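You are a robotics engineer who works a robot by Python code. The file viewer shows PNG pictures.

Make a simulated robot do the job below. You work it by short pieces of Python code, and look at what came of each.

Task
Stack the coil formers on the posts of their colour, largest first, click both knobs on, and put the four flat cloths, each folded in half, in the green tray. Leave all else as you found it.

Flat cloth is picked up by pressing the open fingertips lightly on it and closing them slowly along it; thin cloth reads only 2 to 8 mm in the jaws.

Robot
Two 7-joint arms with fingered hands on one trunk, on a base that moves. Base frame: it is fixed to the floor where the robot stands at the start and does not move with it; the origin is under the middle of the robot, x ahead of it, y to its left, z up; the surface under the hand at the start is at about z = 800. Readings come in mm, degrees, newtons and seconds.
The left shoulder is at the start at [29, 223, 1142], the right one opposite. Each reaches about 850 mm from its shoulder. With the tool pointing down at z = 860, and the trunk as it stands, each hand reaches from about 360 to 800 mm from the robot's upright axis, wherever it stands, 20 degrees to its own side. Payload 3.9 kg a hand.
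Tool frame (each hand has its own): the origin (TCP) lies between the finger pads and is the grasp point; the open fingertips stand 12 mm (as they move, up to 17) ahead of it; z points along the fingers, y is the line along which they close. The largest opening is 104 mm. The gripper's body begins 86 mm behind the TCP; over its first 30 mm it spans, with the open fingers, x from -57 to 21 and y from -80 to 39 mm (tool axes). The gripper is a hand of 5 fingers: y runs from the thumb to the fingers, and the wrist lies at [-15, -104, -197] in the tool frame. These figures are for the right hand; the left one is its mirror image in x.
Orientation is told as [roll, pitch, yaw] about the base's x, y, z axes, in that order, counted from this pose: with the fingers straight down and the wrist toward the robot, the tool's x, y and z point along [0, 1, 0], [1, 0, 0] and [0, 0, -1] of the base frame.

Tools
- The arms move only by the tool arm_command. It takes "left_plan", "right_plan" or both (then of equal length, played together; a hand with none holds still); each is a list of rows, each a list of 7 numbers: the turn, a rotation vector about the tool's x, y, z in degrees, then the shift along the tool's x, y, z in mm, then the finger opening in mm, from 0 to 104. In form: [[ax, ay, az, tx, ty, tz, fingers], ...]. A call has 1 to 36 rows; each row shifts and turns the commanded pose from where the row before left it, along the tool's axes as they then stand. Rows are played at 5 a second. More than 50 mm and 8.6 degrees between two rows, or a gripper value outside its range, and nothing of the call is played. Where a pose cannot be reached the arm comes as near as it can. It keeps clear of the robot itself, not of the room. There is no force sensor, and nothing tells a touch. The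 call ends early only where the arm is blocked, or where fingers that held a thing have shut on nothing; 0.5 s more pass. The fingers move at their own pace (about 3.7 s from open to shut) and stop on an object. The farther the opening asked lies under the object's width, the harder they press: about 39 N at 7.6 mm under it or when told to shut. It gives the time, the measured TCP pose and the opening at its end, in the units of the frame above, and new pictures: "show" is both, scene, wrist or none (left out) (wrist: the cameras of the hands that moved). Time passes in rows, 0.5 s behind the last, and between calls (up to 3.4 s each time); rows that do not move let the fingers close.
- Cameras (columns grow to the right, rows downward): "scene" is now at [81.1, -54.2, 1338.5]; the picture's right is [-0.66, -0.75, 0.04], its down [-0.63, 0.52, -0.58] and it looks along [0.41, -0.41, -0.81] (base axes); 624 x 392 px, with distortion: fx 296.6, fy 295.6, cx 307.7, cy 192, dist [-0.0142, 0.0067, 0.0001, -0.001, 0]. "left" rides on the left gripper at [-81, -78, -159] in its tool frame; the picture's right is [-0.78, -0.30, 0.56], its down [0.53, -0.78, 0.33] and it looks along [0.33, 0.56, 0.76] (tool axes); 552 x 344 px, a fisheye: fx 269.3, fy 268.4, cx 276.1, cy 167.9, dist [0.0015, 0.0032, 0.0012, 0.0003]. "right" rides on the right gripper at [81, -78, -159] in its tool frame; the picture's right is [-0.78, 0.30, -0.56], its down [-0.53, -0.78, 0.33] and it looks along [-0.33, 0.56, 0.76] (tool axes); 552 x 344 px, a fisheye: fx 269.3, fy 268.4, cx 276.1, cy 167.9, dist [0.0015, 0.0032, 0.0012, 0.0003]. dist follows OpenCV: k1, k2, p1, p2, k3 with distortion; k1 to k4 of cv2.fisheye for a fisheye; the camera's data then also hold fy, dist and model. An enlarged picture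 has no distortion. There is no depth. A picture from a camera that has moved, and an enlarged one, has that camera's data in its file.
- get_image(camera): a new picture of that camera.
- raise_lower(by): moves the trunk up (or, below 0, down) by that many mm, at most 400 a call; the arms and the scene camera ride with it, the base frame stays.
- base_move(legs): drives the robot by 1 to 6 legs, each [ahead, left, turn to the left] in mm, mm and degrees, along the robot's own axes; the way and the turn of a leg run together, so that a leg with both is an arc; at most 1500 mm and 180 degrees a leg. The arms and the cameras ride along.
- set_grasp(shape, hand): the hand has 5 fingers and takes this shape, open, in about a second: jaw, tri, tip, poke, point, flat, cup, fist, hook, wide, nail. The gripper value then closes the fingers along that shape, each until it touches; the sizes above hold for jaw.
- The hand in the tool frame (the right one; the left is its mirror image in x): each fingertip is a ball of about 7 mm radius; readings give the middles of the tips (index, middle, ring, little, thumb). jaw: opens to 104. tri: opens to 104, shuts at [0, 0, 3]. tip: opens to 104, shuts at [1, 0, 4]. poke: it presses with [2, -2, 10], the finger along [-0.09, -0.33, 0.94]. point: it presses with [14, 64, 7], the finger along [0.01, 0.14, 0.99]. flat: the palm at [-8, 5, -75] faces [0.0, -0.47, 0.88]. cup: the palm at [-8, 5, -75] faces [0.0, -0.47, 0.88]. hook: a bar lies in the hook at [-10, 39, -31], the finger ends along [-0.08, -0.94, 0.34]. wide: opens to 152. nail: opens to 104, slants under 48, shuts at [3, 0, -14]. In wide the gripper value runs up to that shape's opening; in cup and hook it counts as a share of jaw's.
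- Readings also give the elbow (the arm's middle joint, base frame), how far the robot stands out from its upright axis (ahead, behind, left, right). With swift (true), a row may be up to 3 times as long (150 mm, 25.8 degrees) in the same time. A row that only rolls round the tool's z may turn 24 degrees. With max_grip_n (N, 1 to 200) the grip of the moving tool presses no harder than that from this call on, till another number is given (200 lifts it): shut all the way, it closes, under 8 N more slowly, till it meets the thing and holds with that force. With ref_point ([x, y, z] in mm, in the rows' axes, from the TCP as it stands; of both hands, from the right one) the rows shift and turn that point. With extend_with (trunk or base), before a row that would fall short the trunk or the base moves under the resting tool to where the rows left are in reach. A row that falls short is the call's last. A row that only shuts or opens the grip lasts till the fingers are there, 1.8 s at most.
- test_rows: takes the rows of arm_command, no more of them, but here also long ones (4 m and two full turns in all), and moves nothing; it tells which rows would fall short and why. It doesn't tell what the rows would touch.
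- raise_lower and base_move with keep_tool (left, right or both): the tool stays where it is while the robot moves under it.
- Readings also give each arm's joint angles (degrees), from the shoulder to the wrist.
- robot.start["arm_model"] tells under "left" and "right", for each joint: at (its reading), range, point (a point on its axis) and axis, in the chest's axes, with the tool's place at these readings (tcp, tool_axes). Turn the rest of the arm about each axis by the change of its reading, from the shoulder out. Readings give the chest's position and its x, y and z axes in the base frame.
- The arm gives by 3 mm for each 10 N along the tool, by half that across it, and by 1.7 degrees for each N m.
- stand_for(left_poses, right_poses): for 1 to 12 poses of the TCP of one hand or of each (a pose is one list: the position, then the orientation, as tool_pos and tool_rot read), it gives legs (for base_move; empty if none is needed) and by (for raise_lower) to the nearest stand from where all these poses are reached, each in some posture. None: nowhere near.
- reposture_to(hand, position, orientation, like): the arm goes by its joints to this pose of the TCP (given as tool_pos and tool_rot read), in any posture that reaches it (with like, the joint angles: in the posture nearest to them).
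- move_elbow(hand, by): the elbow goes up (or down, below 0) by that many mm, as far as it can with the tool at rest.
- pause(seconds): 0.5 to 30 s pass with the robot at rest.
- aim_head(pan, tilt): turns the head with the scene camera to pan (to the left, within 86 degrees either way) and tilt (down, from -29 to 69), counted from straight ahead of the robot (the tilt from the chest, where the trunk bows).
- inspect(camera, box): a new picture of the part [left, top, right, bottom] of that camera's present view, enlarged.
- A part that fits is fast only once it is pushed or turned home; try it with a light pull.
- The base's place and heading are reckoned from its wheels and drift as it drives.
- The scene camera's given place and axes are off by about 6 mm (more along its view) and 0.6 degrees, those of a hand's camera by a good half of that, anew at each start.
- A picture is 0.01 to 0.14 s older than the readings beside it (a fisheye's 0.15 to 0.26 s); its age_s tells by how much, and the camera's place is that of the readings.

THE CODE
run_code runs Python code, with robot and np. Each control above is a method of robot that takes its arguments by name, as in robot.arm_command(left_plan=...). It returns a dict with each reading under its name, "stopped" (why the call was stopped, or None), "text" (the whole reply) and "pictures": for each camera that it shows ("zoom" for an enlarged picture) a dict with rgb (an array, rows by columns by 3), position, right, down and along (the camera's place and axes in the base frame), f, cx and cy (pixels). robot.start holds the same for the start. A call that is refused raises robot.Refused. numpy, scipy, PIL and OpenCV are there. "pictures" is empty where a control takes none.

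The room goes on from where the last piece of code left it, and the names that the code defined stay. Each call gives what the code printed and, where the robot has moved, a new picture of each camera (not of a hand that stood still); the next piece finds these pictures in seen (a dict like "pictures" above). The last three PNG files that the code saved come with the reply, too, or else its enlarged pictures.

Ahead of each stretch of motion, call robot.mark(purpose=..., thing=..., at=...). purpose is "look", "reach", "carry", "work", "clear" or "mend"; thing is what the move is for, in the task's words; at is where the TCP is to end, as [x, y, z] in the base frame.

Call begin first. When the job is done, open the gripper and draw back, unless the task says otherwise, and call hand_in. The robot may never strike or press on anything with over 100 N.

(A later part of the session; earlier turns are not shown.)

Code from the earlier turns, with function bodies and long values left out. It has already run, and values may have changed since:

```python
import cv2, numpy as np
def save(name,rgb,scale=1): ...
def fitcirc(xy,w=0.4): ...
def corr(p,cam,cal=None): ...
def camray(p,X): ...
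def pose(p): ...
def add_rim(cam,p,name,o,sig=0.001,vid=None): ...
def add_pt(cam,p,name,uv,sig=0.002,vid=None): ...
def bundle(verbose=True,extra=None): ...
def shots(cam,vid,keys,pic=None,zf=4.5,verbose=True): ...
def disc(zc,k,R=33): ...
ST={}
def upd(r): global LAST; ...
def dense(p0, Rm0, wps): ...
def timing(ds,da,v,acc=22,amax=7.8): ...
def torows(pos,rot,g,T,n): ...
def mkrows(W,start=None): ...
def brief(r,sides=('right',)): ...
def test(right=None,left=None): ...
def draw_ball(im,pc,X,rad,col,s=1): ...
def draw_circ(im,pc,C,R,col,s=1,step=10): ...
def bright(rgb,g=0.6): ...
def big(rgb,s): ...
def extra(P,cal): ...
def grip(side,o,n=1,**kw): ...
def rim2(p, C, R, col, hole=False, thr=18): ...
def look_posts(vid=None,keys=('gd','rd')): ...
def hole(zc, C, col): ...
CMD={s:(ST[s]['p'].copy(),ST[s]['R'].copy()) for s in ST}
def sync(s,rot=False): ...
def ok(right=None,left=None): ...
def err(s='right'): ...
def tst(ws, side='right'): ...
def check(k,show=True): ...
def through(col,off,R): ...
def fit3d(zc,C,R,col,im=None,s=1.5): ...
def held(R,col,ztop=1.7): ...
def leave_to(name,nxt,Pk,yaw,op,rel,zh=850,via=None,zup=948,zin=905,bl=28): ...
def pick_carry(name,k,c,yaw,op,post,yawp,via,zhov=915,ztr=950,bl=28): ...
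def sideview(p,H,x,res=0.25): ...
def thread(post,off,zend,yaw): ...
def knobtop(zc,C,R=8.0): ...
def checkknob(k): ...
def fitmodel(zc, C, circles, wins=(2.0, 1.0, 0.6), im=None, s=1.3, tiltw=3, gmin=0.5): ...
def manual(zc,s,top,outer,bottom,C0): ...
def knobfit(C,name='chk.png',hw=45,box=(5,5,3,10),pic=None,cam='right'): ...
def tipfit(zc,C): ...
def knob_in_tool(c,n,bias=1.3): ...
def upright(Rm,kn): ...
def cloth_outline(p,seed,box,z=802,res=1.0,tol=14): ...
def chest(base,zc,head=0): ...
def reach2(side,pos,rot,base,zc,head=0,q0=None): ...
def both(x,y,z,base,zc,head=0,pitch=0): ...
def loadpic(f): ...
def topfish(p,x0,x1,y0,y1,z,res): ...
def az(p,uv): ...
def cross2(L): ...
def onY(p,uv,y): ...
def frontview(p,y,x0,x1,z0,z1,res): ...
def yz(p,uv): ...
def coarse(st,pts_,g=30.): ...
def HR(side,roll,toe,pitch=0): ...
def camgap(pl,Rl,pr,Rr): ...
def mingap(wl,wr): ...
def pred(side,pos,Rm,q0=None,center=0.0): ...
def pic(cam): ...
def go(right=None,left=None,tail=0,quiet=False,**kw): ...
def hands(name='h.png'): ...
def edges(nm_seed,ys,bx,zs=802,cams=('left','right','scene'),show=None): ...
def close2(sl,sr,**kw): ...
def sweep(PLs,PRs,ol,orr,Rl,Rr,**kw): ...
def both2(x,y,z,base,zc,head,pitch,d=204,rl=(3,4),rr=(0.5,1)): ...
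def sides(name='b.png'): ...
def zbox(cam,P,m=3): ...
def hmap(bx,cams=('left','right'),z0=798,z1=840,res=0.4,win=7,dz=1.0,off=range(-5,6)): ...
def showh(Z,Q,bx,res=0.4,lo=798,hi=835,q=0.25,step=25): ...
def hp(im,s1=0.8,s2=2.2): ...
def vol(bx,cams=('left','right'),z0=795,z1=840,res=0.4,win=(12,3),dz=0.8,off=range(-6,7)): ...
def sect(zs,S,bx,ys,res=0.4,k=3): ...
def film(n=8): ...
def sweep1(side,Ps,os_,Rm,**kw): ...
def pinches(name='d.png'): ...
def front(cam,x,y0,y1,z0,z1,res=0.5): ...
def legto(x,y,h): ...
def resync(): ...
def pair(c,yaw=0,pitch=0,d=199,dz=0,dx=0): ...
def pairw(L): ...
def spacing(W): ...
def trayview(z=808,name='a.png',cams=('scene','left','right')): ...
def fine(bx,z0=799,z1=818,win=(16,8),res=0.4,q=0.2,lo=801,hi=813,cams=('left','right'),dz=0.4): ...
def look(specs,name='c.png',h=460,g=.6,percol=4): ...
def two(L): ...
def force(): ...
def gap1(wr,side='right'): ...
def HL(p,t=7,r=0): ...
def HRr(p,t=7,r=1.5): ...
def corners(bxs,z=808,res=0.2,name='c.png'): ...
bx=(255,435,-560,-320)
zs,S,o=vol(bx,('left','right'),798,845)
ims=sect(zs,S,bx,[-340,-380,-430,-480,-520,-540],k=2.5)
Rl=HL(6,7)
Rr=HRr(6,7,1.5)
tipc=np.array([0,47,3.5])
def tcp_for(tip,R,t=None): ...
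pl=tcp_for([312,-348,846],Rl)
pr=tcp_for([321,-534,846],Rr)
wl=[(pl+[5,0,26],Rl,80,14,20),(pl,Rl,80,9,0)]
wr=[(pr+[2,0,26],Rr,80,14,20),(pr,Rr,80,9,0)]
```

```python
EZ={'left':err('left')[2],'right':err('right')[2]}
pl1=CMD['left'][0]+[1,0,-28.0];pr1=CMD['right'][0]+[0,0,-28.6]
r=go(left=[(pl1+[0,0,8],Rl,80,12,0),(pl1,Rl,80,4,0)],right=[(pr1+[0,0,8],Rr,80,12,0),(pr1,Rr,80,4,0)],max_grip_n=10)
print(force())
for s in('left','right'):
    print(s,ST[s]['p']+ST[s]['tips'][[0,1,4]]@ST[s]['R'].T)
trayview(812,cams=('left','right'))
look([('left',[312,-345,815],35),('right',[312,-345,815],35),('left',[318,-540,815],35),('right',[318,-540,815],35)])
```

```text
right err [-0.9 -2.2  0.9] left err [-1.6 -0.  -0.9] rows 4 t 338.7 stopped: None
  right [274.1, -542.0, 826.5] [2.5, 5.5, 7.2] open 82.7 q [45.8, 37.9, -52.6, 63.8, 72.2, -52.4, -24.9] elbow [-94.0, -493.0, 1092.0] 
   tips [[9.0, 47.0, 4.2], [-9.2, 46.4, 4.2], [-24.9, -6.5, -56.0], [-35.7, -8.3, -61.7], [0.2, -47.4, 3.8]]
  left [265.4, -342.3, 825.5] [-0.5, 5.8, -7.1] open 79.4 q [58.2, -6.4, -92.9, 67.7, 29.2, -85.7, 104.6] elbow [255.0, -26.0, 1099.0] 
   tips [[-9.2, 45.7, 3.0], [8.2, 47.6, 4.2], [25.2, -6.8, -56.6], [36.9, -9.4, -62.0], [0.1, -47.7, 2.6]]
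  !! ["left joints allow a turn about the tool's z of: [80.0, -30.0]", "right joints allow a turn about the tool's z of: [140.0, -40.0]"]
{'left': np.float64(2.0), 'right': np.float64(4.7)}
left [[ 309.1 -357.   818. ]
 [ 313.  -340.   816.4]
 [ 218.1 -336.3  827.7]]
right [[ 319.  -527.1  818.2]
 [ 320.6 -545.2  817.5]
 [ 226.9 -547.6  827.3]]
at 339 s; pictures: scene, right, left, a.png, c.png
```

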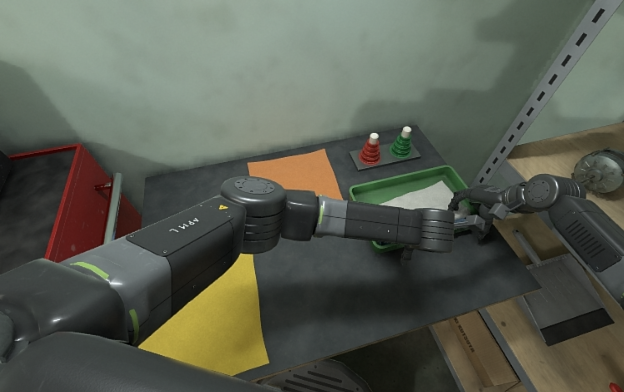

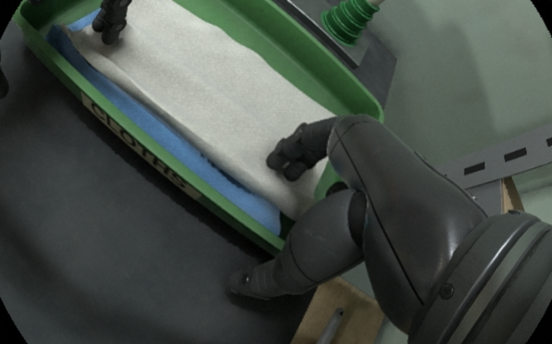

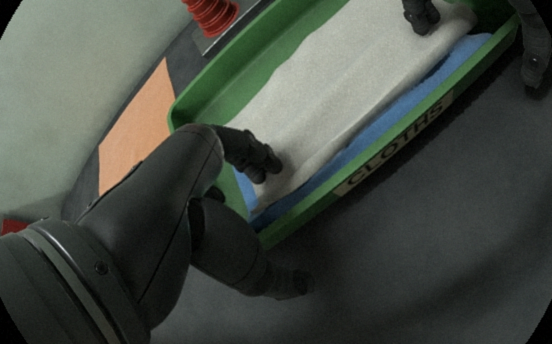

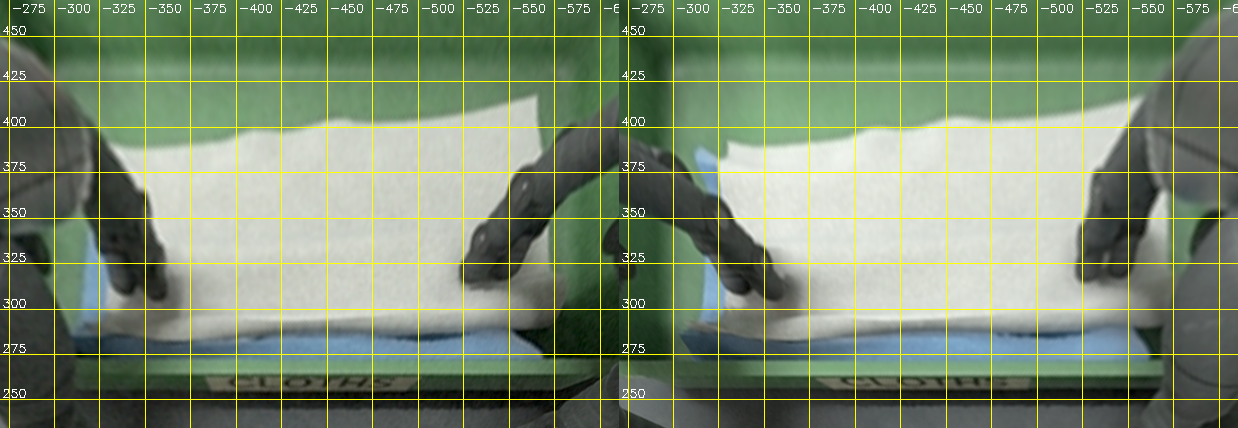

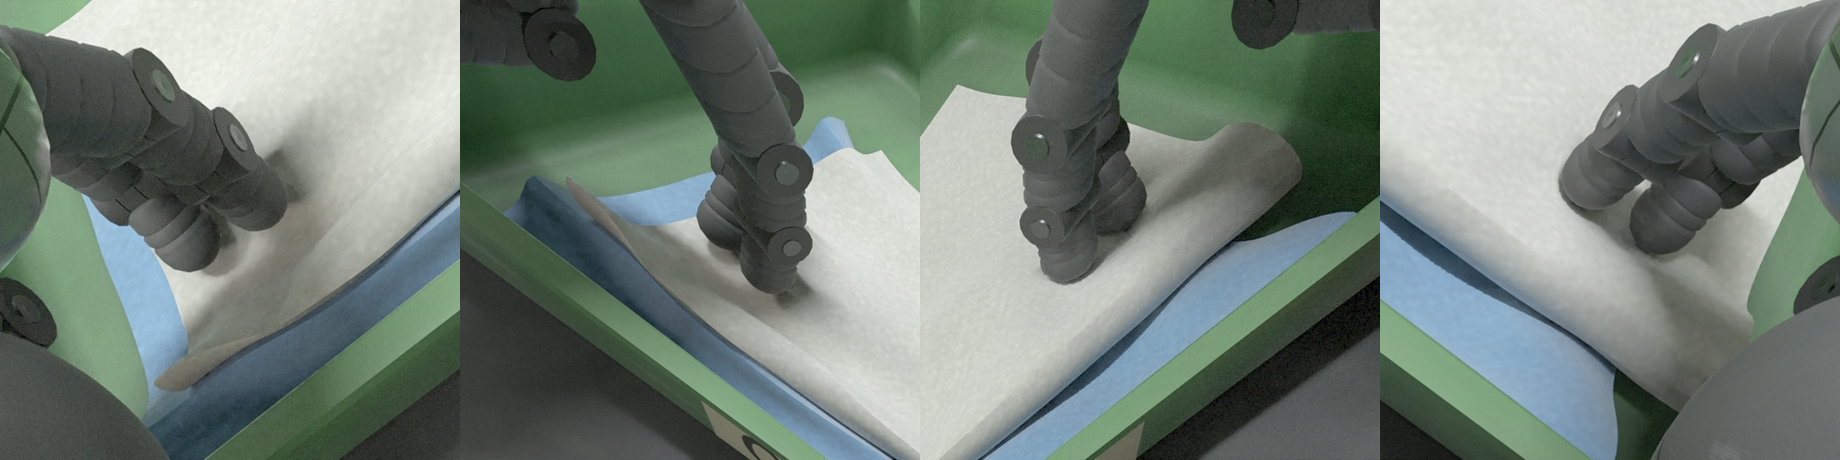

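```python
pl2=pl1+[-21,0,0.1];pr2=pr1+[-20,0,0.8]
r=go(left=[(pl2,Rl,80,5,0)],right=[(pr2,Rr,80,5,0)],max_grip_n=10)
print(force())
trayview(810,cams=('left','right'))
look([('left',[300,-340,815],45),('right',[310,-340,815],45),('left',[300,-540,815],45),('right',[300,-540,815],45)])
```

```text
right err [-0.4 -2.2 -0.2] left err [-1.4  0.2 -1.5] rows 5 t 340.3 stopped: None
  right [254.6, -542.0, 826.2] [2.4, 5.5, 7.2] open 83.2 q [43.4, 41.4, -52.0, 68.8, 72.1, -52.1, -23.3] elbow [-116.0, -499.0, 1091.0] 
   tips [[9.0, 47.0, 4.2], [-8.9, 47.8, 4.0], [-24.9, -6.5, -56.0], [-35.7, -8.3, -61.7], [0.2, -47.4, 3.8]]
  left [244.6, -342.1, 825.0] [-0.5, 5.8, -7.1] open 79.2 q [58.2, -7.4, -94.6, 69.7, 29.7, -87.5, 107.3] elbow [251.0, -30.0, 1098.0] 
   tips [[-9.2, 45.7, 3.0], [8.2, 47.6, 4.2], [25.2, -6.8, -56.6], [36.9, -9.4, -62.0], [0.1, -47.7, 2.6]]
  !! ["left joints allow a turn about the tool's z of: [80.0, -30.0]", "right joints allow a turn about the tool's z of: [150.0, -50.0]"]
{'left': np.float64(0.0), 'right': np.float64(1.0)}
at 340 s; pictures: scene, right, left, a.png, c.png
```

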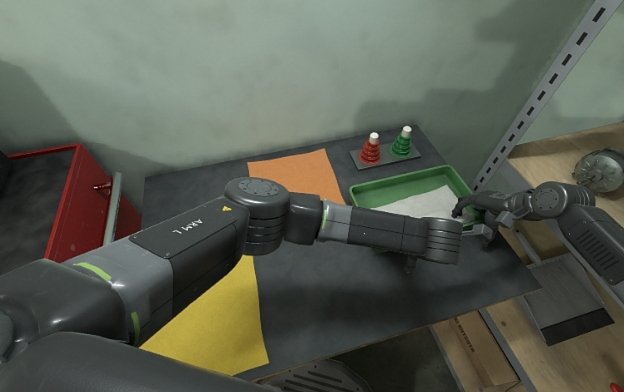

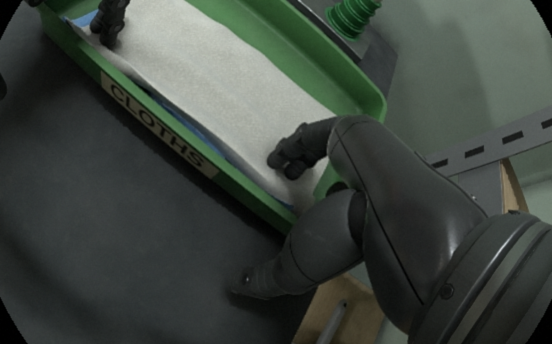

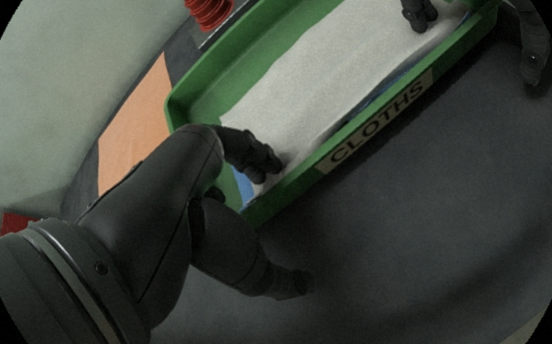

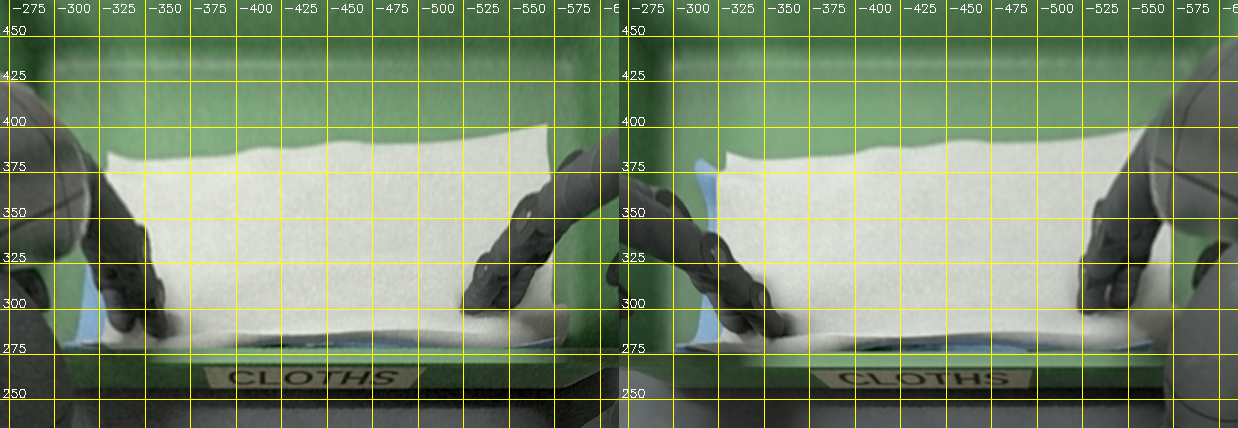

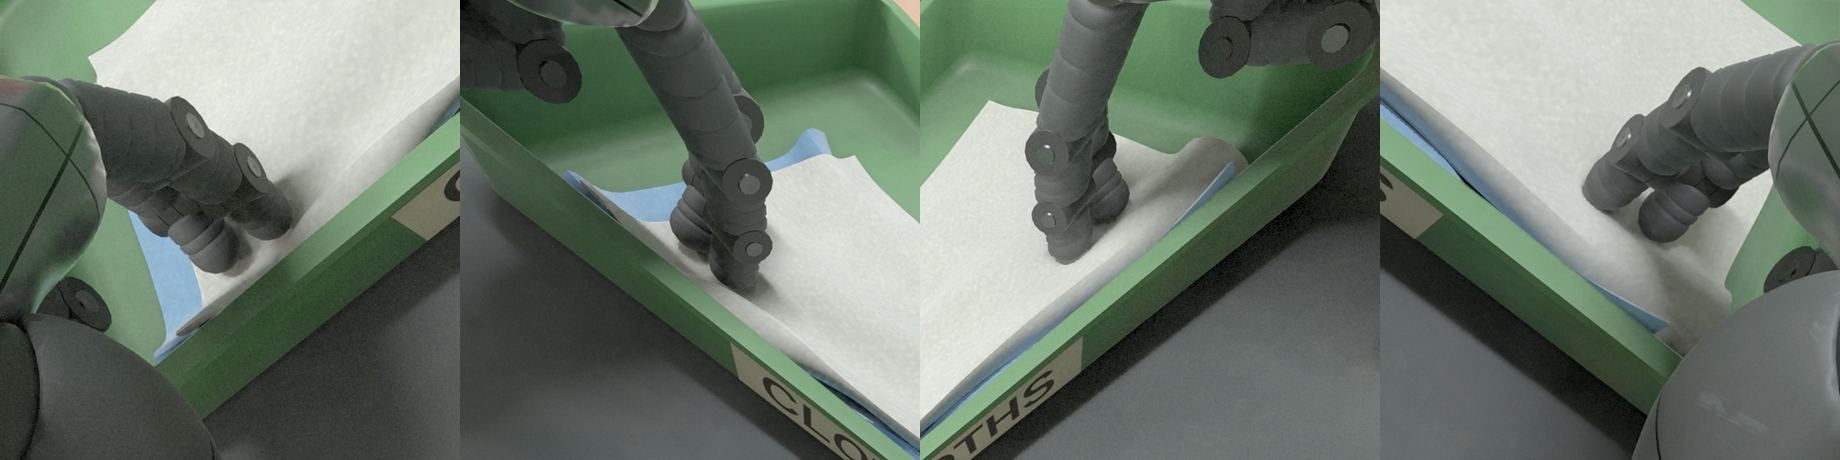

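```python
robot.mark(purpose='clear',thing='white cloth',at=[320,-250,915])
wl=[(pl2+[0,0,10],Rl,80,6,0),(pl2+[0,0,62],Rl,70,22,25),(np.array([330,-245,915.]),HL(5,7),44,30,0)]
wr=[(pr2+[0,0,10],Rr,80,6,0),(pr2+[0,0,62],Rr,70,22,25),(np.array([335,-452,915.]),HRr(5,7),44,30,0)]
print(mingap(wl,wr))
if ok(left=wl,right=wr): r=go(left=wl,right=wr)
trayview(810,cams=('scene','left','right'))
corners([('left',(260,410,-370,-295)),('right',(260,410,-370,-295)),('right',(260,430,-600,-525))][:2],810,0.25)
```

```text
55.20487203520411
right err [-1.1 -1.5  0.1] left err [-1.3  0.  -0.3] rows 9 t 342.8 stopped: None
  right [333.9, -453.5, 915.1] [2.2, 4.7, 7.1] open 43.0 q [53.6, 33.6, -56.1, 77.6, 62.1, -61.5, -2.8] elbow [-55.0, -491.0, 1112.0] 
   tips [[8.5, 28.8, 4.0], [-9.0, 29.2, 3.9], [-24.9, -6.5, -56.0], [-35.7, -8.3, -61.7], [-0.1, -30.2, 3.0]]
  left [328.7, -245.0, 914.7] [-0.7, 4.8, -7.1] open 43.0 q [65.9, 15.6, -88.3, 96.9, 34.8, -95.0, 103.3] elbow [333.0, 74.0, 1140.0] 
   tips [[-8.8, 29.3, 4.2], [9.6, 29.2, 3.9], [25.2, -7.5, -55.0], [35.5, -7.6, -62.0], [-0.2, -29.6, 3.0]]
  !! ["left joints allow a turn about the tool's z of: [230.0, -100.0]", "right joints allow a turn about the tool's z of: [140.0, -60.0]"]
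at 343 s; pictures: scene, right, left, a.png, c.png
```

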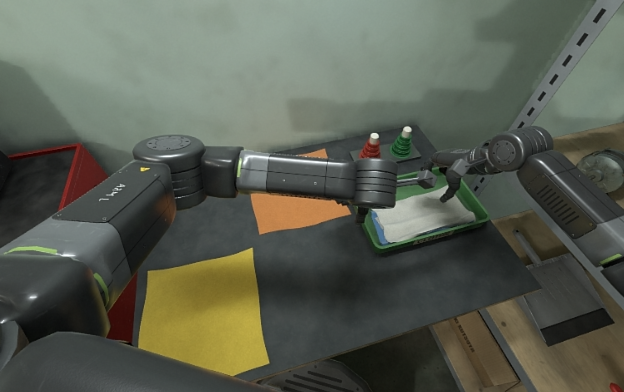

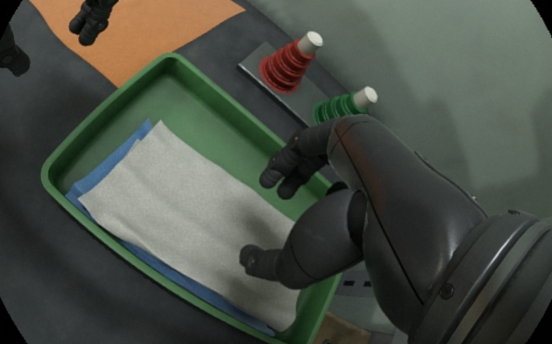

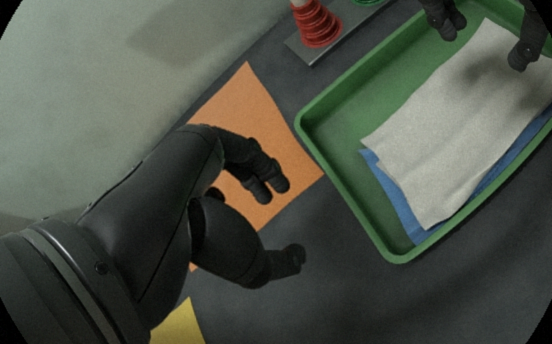

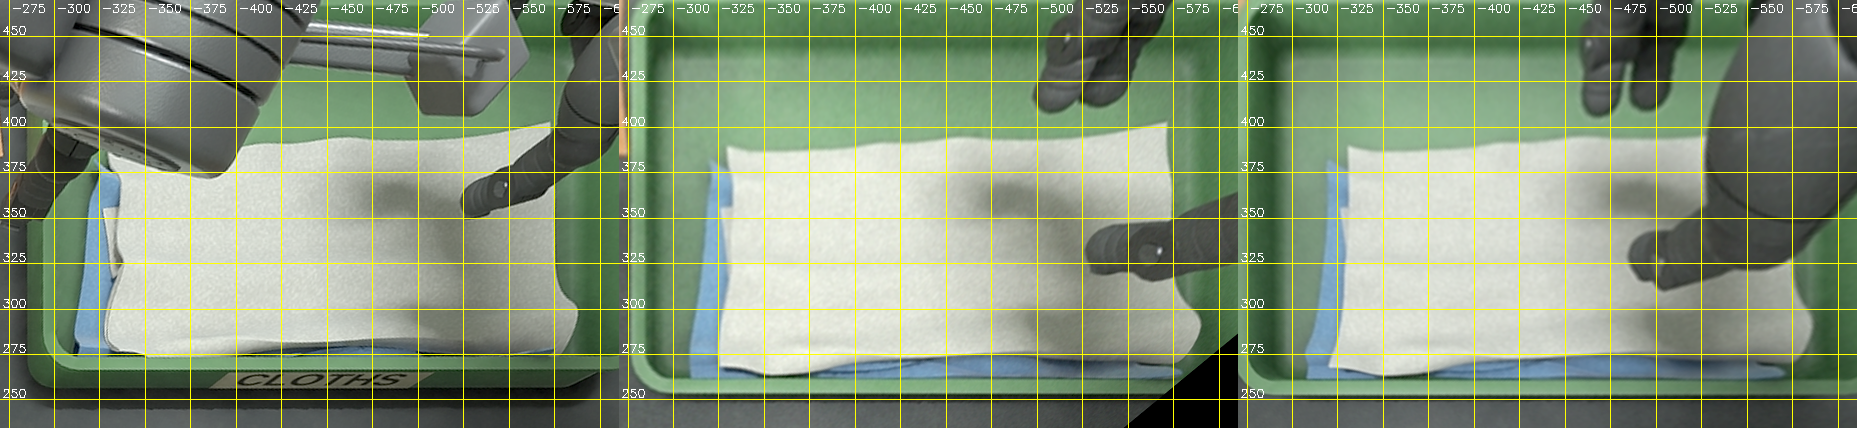

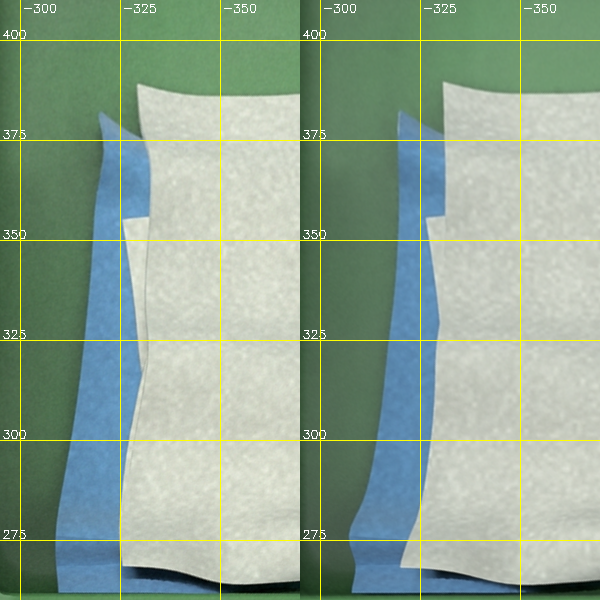

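```python
ims=[]
for cam in('scene','left'):
    z=zbox(cam,[[255,-300,805],[400,-300,805],[255,-360,835],[400,-360,835]],2);im=bright(z['rgb'],1.0);s=750/im.shape[0];ims.append(cv2.resize(im,None,fx=s,fy=s,interpolation=cv2.INTER_CUBIC)[:750])
save('b.png',ims[0]);save('c.png',ims[1])
bx=(250,430,-560,-320)
zs,S,o=vol(bx,('left','right'),798,845);print(o)
ims=sect(zs,S,bx,[-342,-370,-410,-450,-480,-520],k=2.5)
save('a.png',np.vstack([np.hstack(ims[i:i+2]) for i in range(0,6,2)]))
```

```text
0
at 343 s; pictures: b.png, c.png, a.png
```

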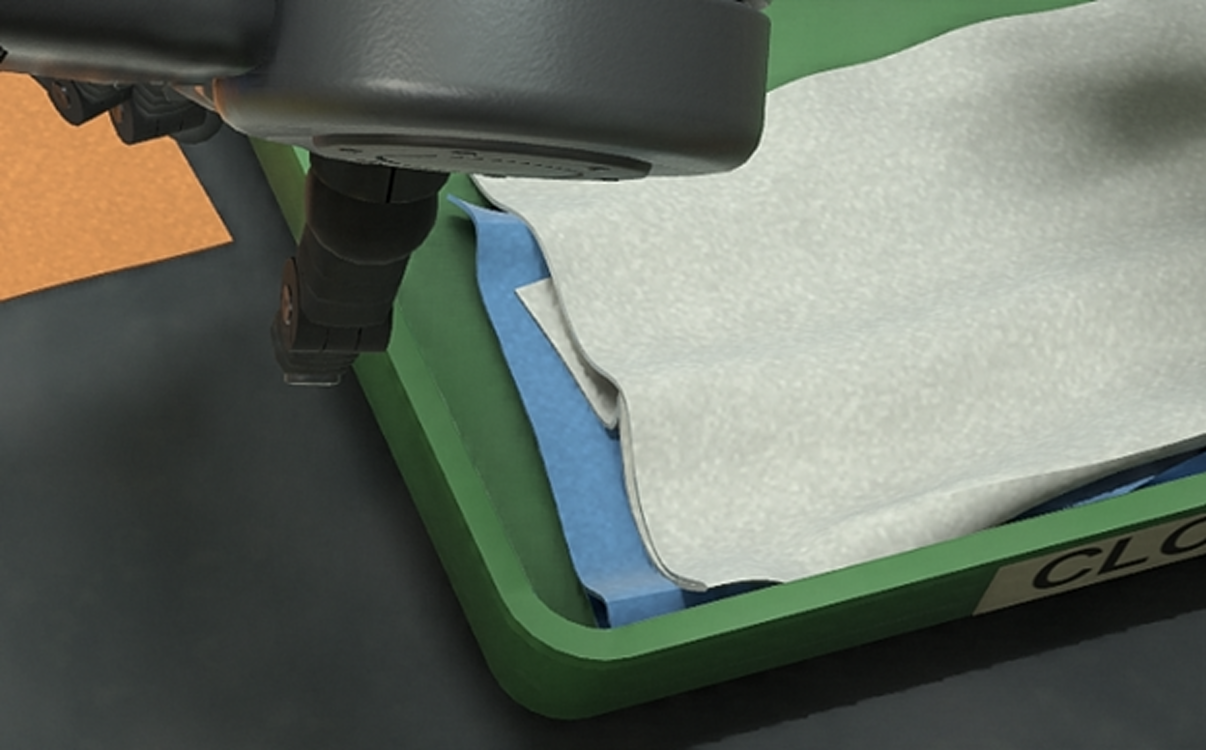

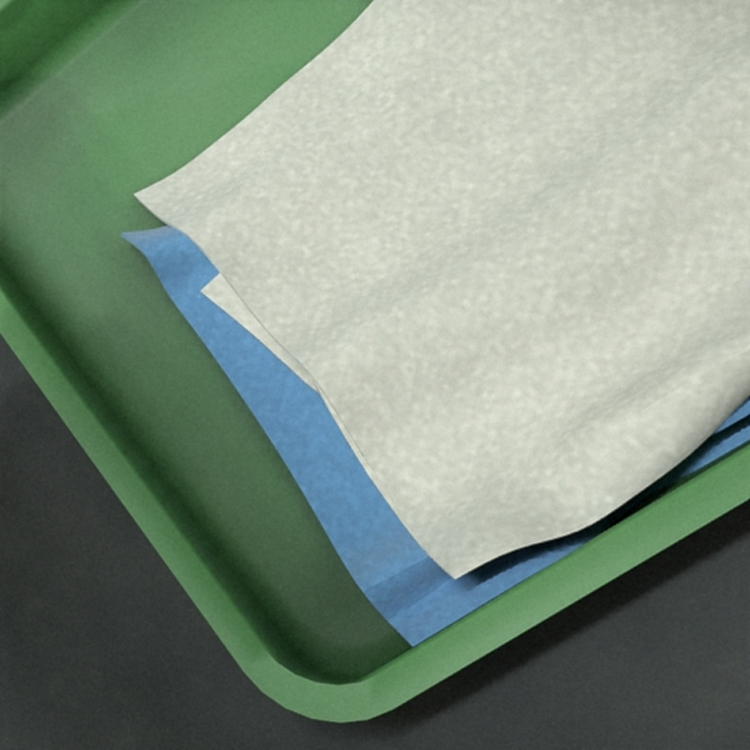

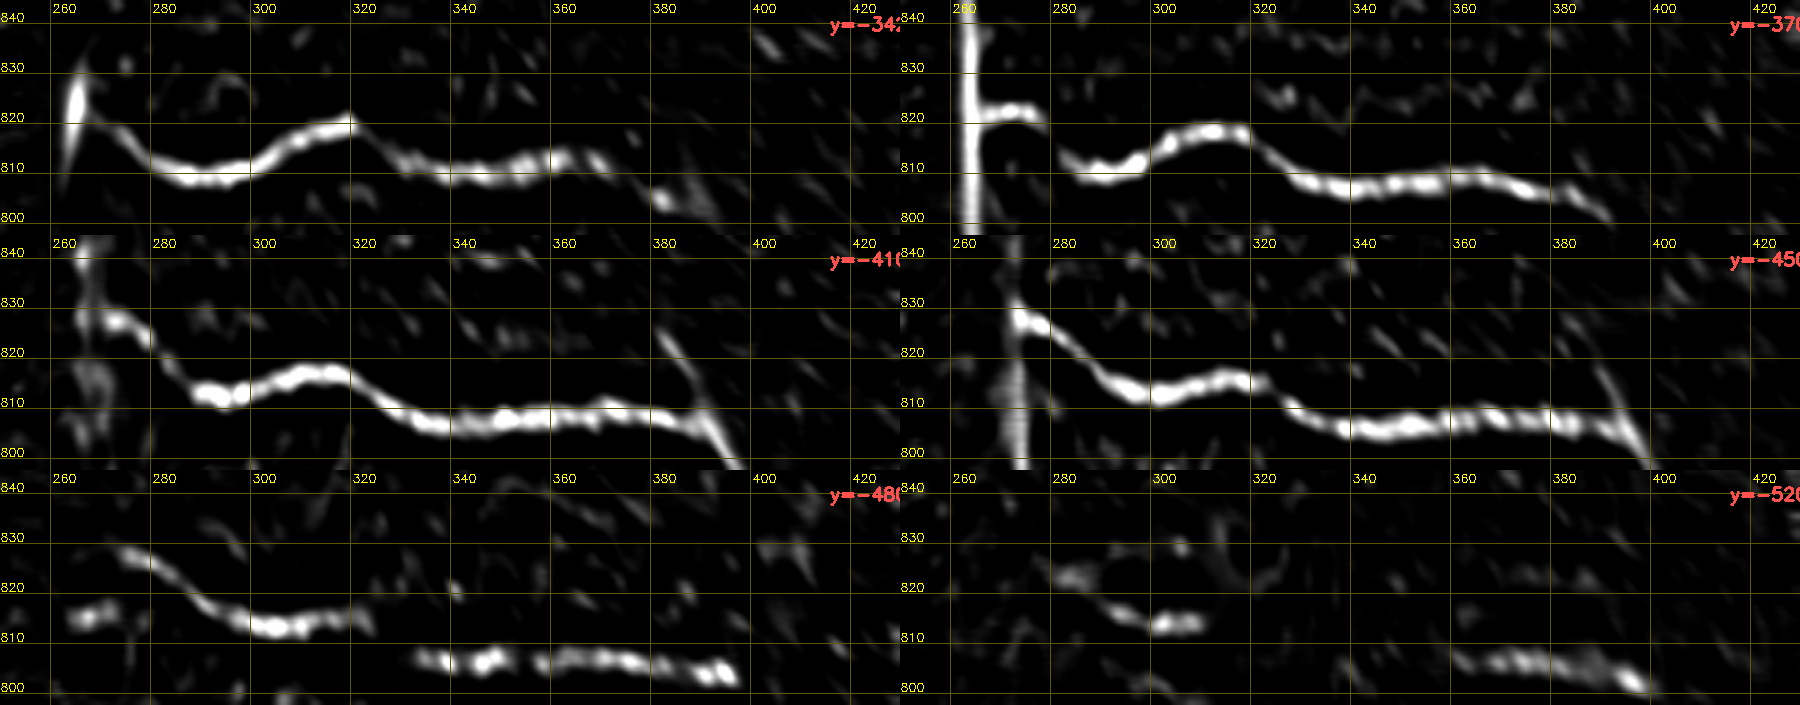

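```python
ims=[]
for cam in('scene','left','right'):
    z=zbox(cam,[[245,-490,805],[335,-490,805],[245,-600,843],[335,-600,843]],2);im=bright(z['rgb'],.9);s=560/im.shape[0];ims.append(cv2.resize(im,None,fx=s,fy=s,interpolation=cv2.INTER_CUBIC)[:560])
im=np.hstack(ims);save('b.png',im,min(1,1950/im.shape[1]))
bx=(250,350,-580,-480)
zs,S,o=vol(bx,('scene','right'),798,848,win=(8,3));print(o)
ims=sect(zs,S,bx,[-495,-510,-525,-540,-552,-564],k=3)
save('a.png',np.vstack([np.hstack(ims[i:i+3]) for i in range(0,6,3)]))
```

```text
0
at 343 s; pictures: b.png, a.png
```

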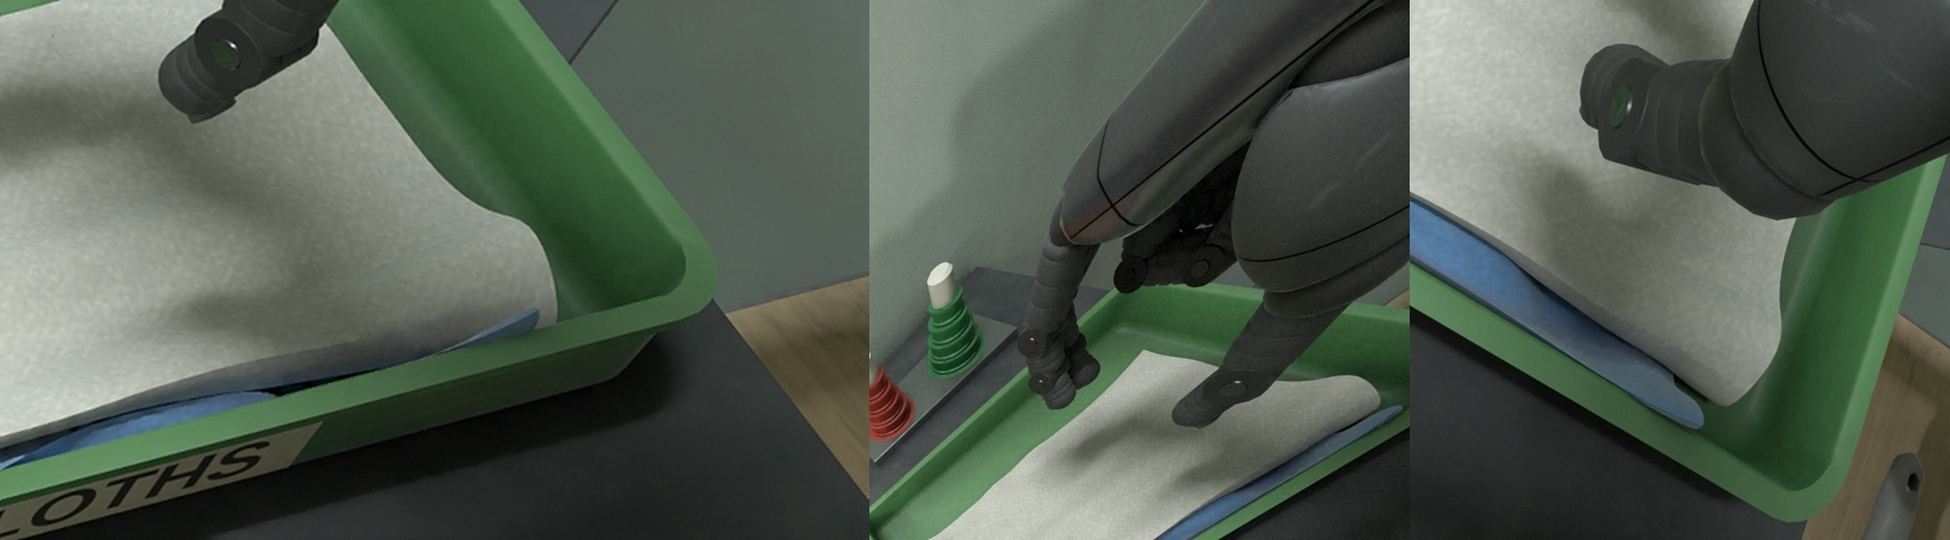

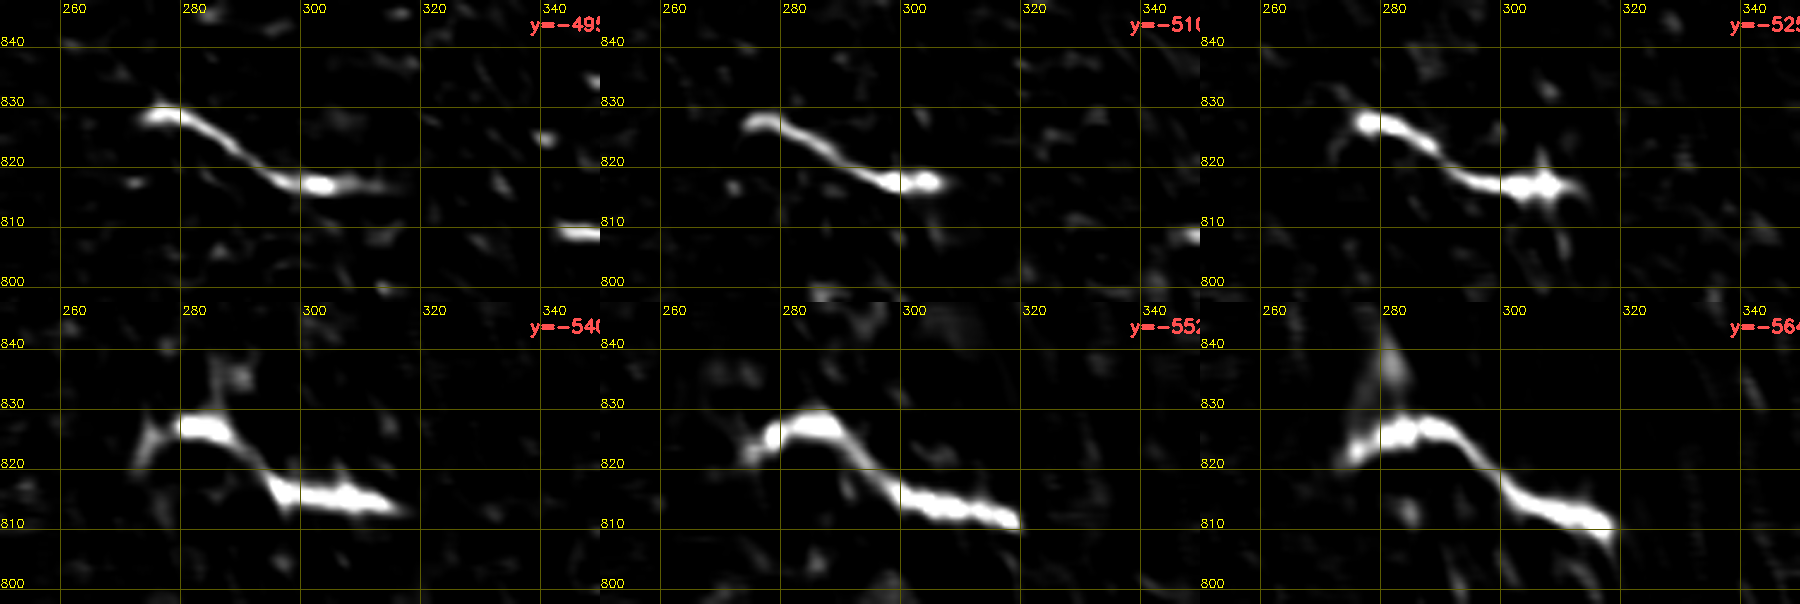

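```python
for base,head in(((-75.9,-31.1),-29.6),((-60,-30),-24),((-50,-30),-22),((-60,-20),-20)):
    print(base,head)
    for (x,y,z,pt) in((519,-149,812,0),(519,-149,850,0),(490,-170,960,5),(380,-300,1000,8),(240,-436,985,8),(255,-436,945,8),(402,-436,835,0),(425,-436,890,0)):
        l,r_=both2(x,y,z,base,1269,head,pt,204,(0,7),(1.5,7))
        print('  ',(x,y,z),'L %.0f R %.0f'%(l[0],r_[0]),np.round(l[1]),np.round(r_[1]),np.round(r_[2]))
bx=(370,670,-300,0)
edges(None,None,bx,cams=('scene','left'))
```

```text
(-75.9, -31.1) -29.6
   (519, -149, 812) L 48 R -30 [ 33.  37. -49.  86.  15. -67.  65.] [ 62. -20. -86.   5.  88. -30. -18.] [ 120. -249. 1131.]
   (519, -149, 850) L 43 R -9 [ 35.  40. -49.  91.  18. -72.  65.] [ 65. -17. -74.  13.  70. -36. -10.] [ 124. -269. 1146.]
   (490, -170, 960) L 28 R 22 [ 52.  44. -57. 102.  35. -87.  69.] [ 72.  -1. -71.  45.  62. -58.   8.] [ 108. -360. 1174.]
   (380, -300, 1000) L 17 R 48 [ 73.  26. -79. 102.  46. -98.  93.] [ 72.  27. -70.  73.  70. -67.   7.] [   9. -485. 1183.]
   (240, -436, 985) L 12 R 51 [  74.   -4.  -87.   86.   46. -103.  108.] [ 64.  54. -65.  85.  82. -64.  -9.] [-135. -543. 1187.]
   (255, -436, 945) L 13 R 55 [  64.   -4.  -81.   83.   33. -102.  101.] [ 61.  50. -66.  80.  80. -60. -12.] [-119. -535. 1169.]
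   (402, -436, 835) L 18 R 5 [ 52.  -5. -67.  53.   8. -77.  81.] [ 66.   8. -51.   7.  86. -46. -58.] [  70. -406. 1146.]
   (425, -436, 890) L 20 R 5 [ 57.  -3. -66.  57.  13. -82.  78.] [ 71.   7. -52.   7.  83. -49. -53.] [  82. -406. 1175.]
(-60, -30) -24
   (519, -149, 812) L 48 R 20 [ 35.  31. -53.  84.  13. -67.  63.] [ 59.  -3. -73.  30.  57. -36.   4.] [ 133. -316. 1108.]
   (519, -149, 850) L 43 R 24 [ 38.  33. -53.  89.  16. -72.  63.] [ 61.   1. -72.  42.  53. -42.  11.] [ 128. -343. 1116.]
   (490, -170, 960) L 27 R 34 [ 55.  38. -61. 100.  34. -88.  69.] [ 69.  11. -71.  62.  57. -61.  18.] [ 119. -403. 1159.]
   (380, -300, 1000) L 18 R 48 [ 74.  19. -81. 100.  46. -97.  93.] [ 69.  38. -69.  84.  69. -67.  13.] [  14. -511. 1182.]
   (240, -436, 985) L 12 R 50 [  75.  -11.  -89.   83.   47. -101.  107.] [ 59.  66. -63.  94.  83. -61.  -7.] [-136. -557. 1201.]
   (255, -436, 945) L 13 R 55 [  65.  -10.  -84.   79.   35. -101.  100.] [ 57.  62. -64.  89.  81. -57.  -8.] [-120. -552. 1183.]
   (402, -436, 835) L 11 R 40 [ 53. -12. -72.  47.  10. -74.  81.] [ 56.  30. -60.  42.  85. -43. -35.] [  26. -472. 1115.]
   (425, -436, 890) L 13 R 41 [ 59. -10. -72.  52.  15. -79.  79.] [ 62.  29. -60.  43.  82. -49. -30.] [  40. -477. 1139.]
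(-50, -30) -22
   (519, -149, 812) L 47 R 27 [ 36.  29. -54.  84.  13. -68.  63.] [ 57.   4. -73.  42.  51. -38.  13.] [ 134. -345. 1097.]
   (519, -149, 850) L 42 R 30 [ 39.  31. -54.  89.  16. -73.  63.] [ 59.   7. -72.  50.  49. -44.  17.] [ 132. -365. 1107.]
   (490, -170, 960) L 27 R 39 [ 56.  35. -63. 100.  34. -88.  69.] [ 68.  16. -70.  68.  56. -62.  21.] [ 125. -419. 1155.]
   (380, -300, 1000) L 18 R 48 [ 75.  17. -83.  99.  47. -97.  94.] [ 68.  43. -68.  89.  69. -67.  15.] [  17. -522. 1183.]
   (240, -436, 985) L 9 R 47 [  75.  -14.  -90.   82.   47. -101.  107.] [ 57.  71. -62.  97.  85. -59.  -6.] [-136. -561. 1210.]
   (255, -436, 945) L 10 R 52 [  65.  -13.  -85.   78.   35. -100.  100.] [ 54.  67. -64.  92.  82. -55.  -7.] [-119. -558. 1192.]
   (402, -436, 835) L 8 R 47 [ 53. -15. -74.  47.  10. -74.  82.] [ 54.  36. -62.  49.  84. -42. -30.] [  21. -490. 1116.]
   (425, -436, 890) L 11 R 49 [ 59. -12. -73.  51.  16. -79.  79.] [ 59.  36. -61.  51.  82. -48. -25.] [  35. -494. 1138.]
(-60, -20) -20
   (519, -149, 812) L 48 R 28 [ 39.  25. -55.  79.  13. -66.  61.] [ 58.   5. -72.  40.  53. -37.  11.] [ 133. -337. 1100.]
   (519, -149, 850) L 43 R 32 [ 41.  27. -55.  84.  16. -72.  61.] [ 60.   9. -71.  49.  51. -43.  15.] [ 130. -358. 1110.]
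   (490, -170, 960) L 28 R 41 [ 58.  31. -63.  95.  33. -87.  67.] [ 68.  18. -70.  67.  57. -62.  20.] [ 122. -412. 1156.]
   (380, -300, 1000) L 19 R 49 [ 74.  13. -81.  94.  45. -96.  90.] [ 68.  45. -68.  88.  70. -66.  14.] [  15. -515. 1185.]
   (240, -436, 985) L 6 R 49 [ 75. -17. -89.  77.  46. -99. 104.] [ 56.  72. -61.  95.  86. -58.  -7.] [-135. -554. 1213.]
   (255, -436, 945) L 7 R 54 [ 65. -16. -85.  73.  35. -98.  97.] [ 54.  68. -63.  90.  84. -54.  -9.] [-118. -551. 1195.]
   (402, -436, 835) L 2 R 44 [ 56. -21. -75.  35.  12. -68.  80.] [ 54.  37. -60.  46.  86. -42. -33.] [  24. -479. 1117.]
   (425, -436, 890) L 5 R 46 [ 62. -18. -75.  41.  18. -74.  77.] [ 59.  36. -60.  48.  83. -48. -28.] [  38. -484. 1140.]
at 343 s; pictures: a.png
```

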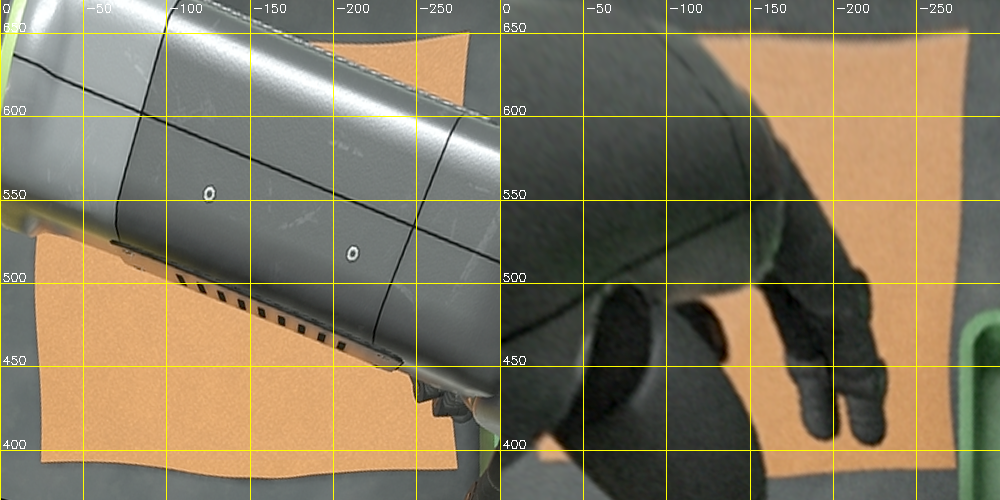

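```python
robot.mark(purpose='reach',thing='orange cloth',at=[519,-251,821])
r=upd(robot.base_move(legs=[legto(-62,-29,-24.3)]));resync();brief(r,['left','right']);print(r['robot x, y, heading'])
Ph=(np.array([516,-46,822.]),np.array([516,-250,822.]))
wl=[(Ph[0]+[-25,-15,62],HL(0,7),42,35,40),(Ph[0]+[0,0,22],HL(-0.3,7),42,20,0)]
wr=[(Ph[1]+[-25,-15,75],HRr(0,7),42,35,40),(Ph[1]+[0,0,22],HRr(-0.25,7),42,20,0)]
print(mingap(wl,wr),ok(left=wl,right=wr))
edges(None,None,(370,670,-300,0),cams=('scene','left','right'))
```

```text
t 344.4 stopped: None
  left [360.7, -204.5, 914.2] [-0.7, 4.8, -1.8] open 43.7 q [65.9, 15.5, -88.4, 96.8, 34.8, -95.0, 103.3] elbow [336.0, 113.0, 1140.0] 
   tips [[-8.8, 29.3, 4.2], [9.6, 29.2, 3.9], [25.2, -7.5, -55.0], [35.5, -7.6, -62.0], [0.5, -30.4, 1.9]]
  right [385.1, -411.2, 915.1] [2.2, 4.6, 12.4] open 43.0 q [53.6, 33.6, -56.1, 77.6, 62.1, -61.4, -2.8] elbow [1.0, -484.0, 1112.0] 
   tips [[8.5, 28.8, 4.0], [-9.0, 29.2, 3.9], [-24.9, -6.5, -56.0], [-35.7, -8.3, -61.7], [-0.1, -30.2, 3.0]]
[-59.6, -27.2, -24.4]
60.892214306000994 True
at 344 s; pictures: scene, right, left, a.png
```

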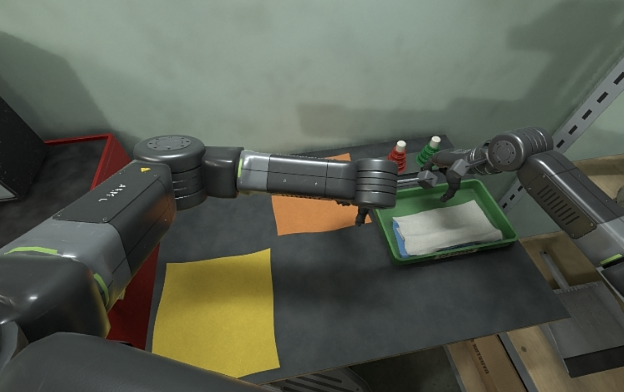

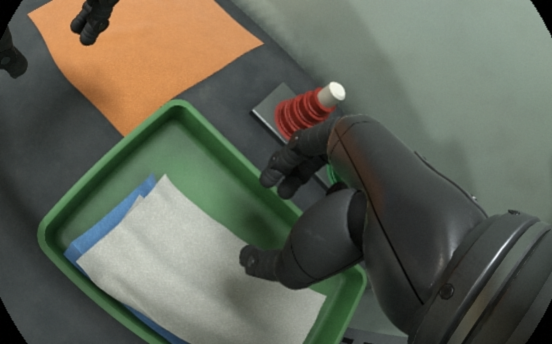

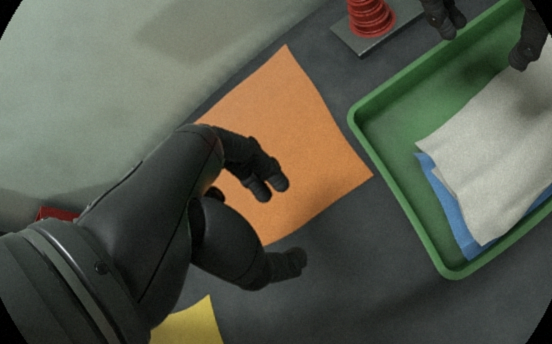

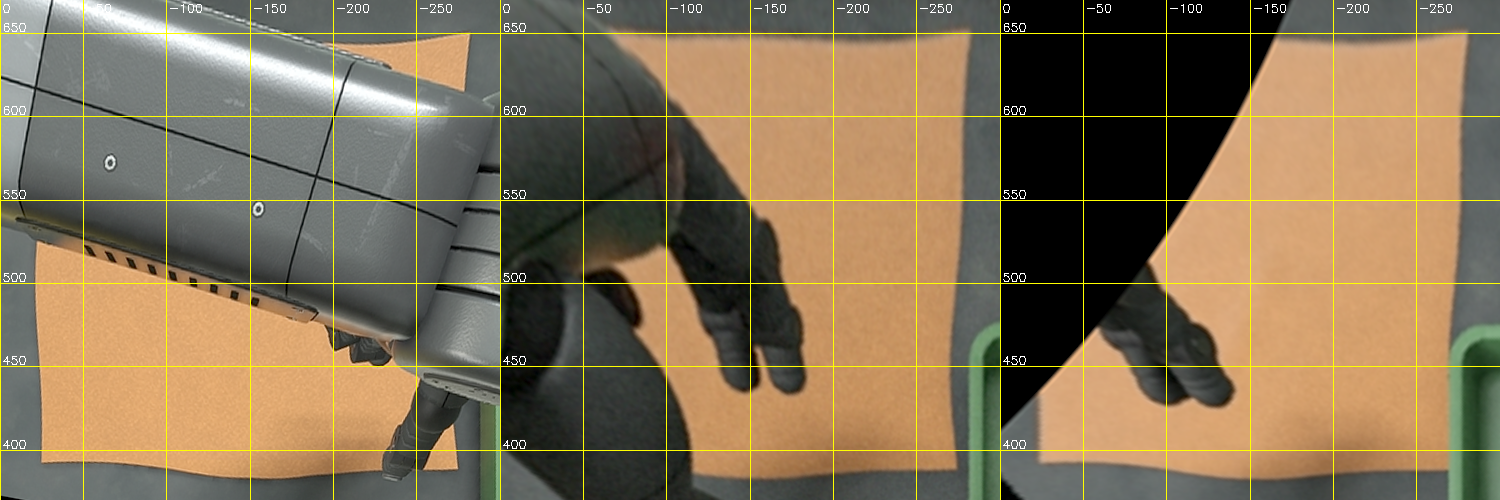

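```python
Rl=HL(-0.3,7);Rr=HRr(-0.25,7)
Ph=(np.array([522.5,-45,821.]),np.array([519,-251,821.]))
wl=[(Ph[0]+[-12,-10,70],Rl,42,35,45),(Ph[0]+[0,0,14],Rl,42,20,0),(Ph[0],Rl,42,8,0)]
wr=[(Ph[1]+[-12,-10,78],Rr,42,35,45),(Ph[1]+[0,0,14],Rr,42,20,0),(Ph[1],Rr,42,8,0)]
print(mingap(wl,wr))
robot.mark(purpose='reach',thing='orange cloth',at=[519,-251,812])
if ok(left=wl,right=wr): r=go(left=wl,right=wr)
EZ={s:err(s)[2] for s in('left','right')}
for s in('left','right'):
    print(s,ST[s]['p']+ST[s]['tips'][[0,1,4]]@ST[s]['R'].T)
edges(None,None,(370,670,-300,0))
```

```text
62.98095206205594
right err [-0.5 -1.  -0.9] left err [ 0.5 -1.2  0.2] rows 12 t 348.0 stopped: None
  right [518.5, -252.0, 820.1] [1.5, -0.4, 6.7] open 41.6 q [57.4, -2.2, -66.0, 35.0, 49.8, -38.9, 5.2] elbow [124.0, -322.0, 1101.0] 
   tips [[8.6, 27.2, 3.8], [-9.6, 27.3, 3.4], [-24.9, -6.5, -56.0], [-35.7, -8.3, -61.7], [0.1, -29.0, 3.2]]
  left [523.0, -46.2, 821.2] [0.2, -0.4, -7.0] open 42.4 q [59.9, 38.5, -90.9, 85.3, 26.3, -60.8, 86.4] elbow [330.0, 247.0, 1135.0] 
   tips [[-9.3, 28.6, 4.3], [9.1, 27.4, 3.6], [25.2, -7.5, -55.0], [35.5, -7.6, -62.0], [0.1, -28.8, 2.9]]
  !! ["left joints allow a turn about the tool's z of: [40.0, -100.0]", "right joints allow a turn about the tool's z of: [50.0, 0.0]"]
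left [[550.3 -58.9 817.1]
 [551.3 -40.5 817.8]
 [494.4 -42.6 818.1]]
right [[ 544.5 -240.2  816.7]
 [ 546.7 -258.3  816.6]
 [ 489.7 -255.2  816.7]]
at 348 s; pictures: scene, right, left, a.png
```

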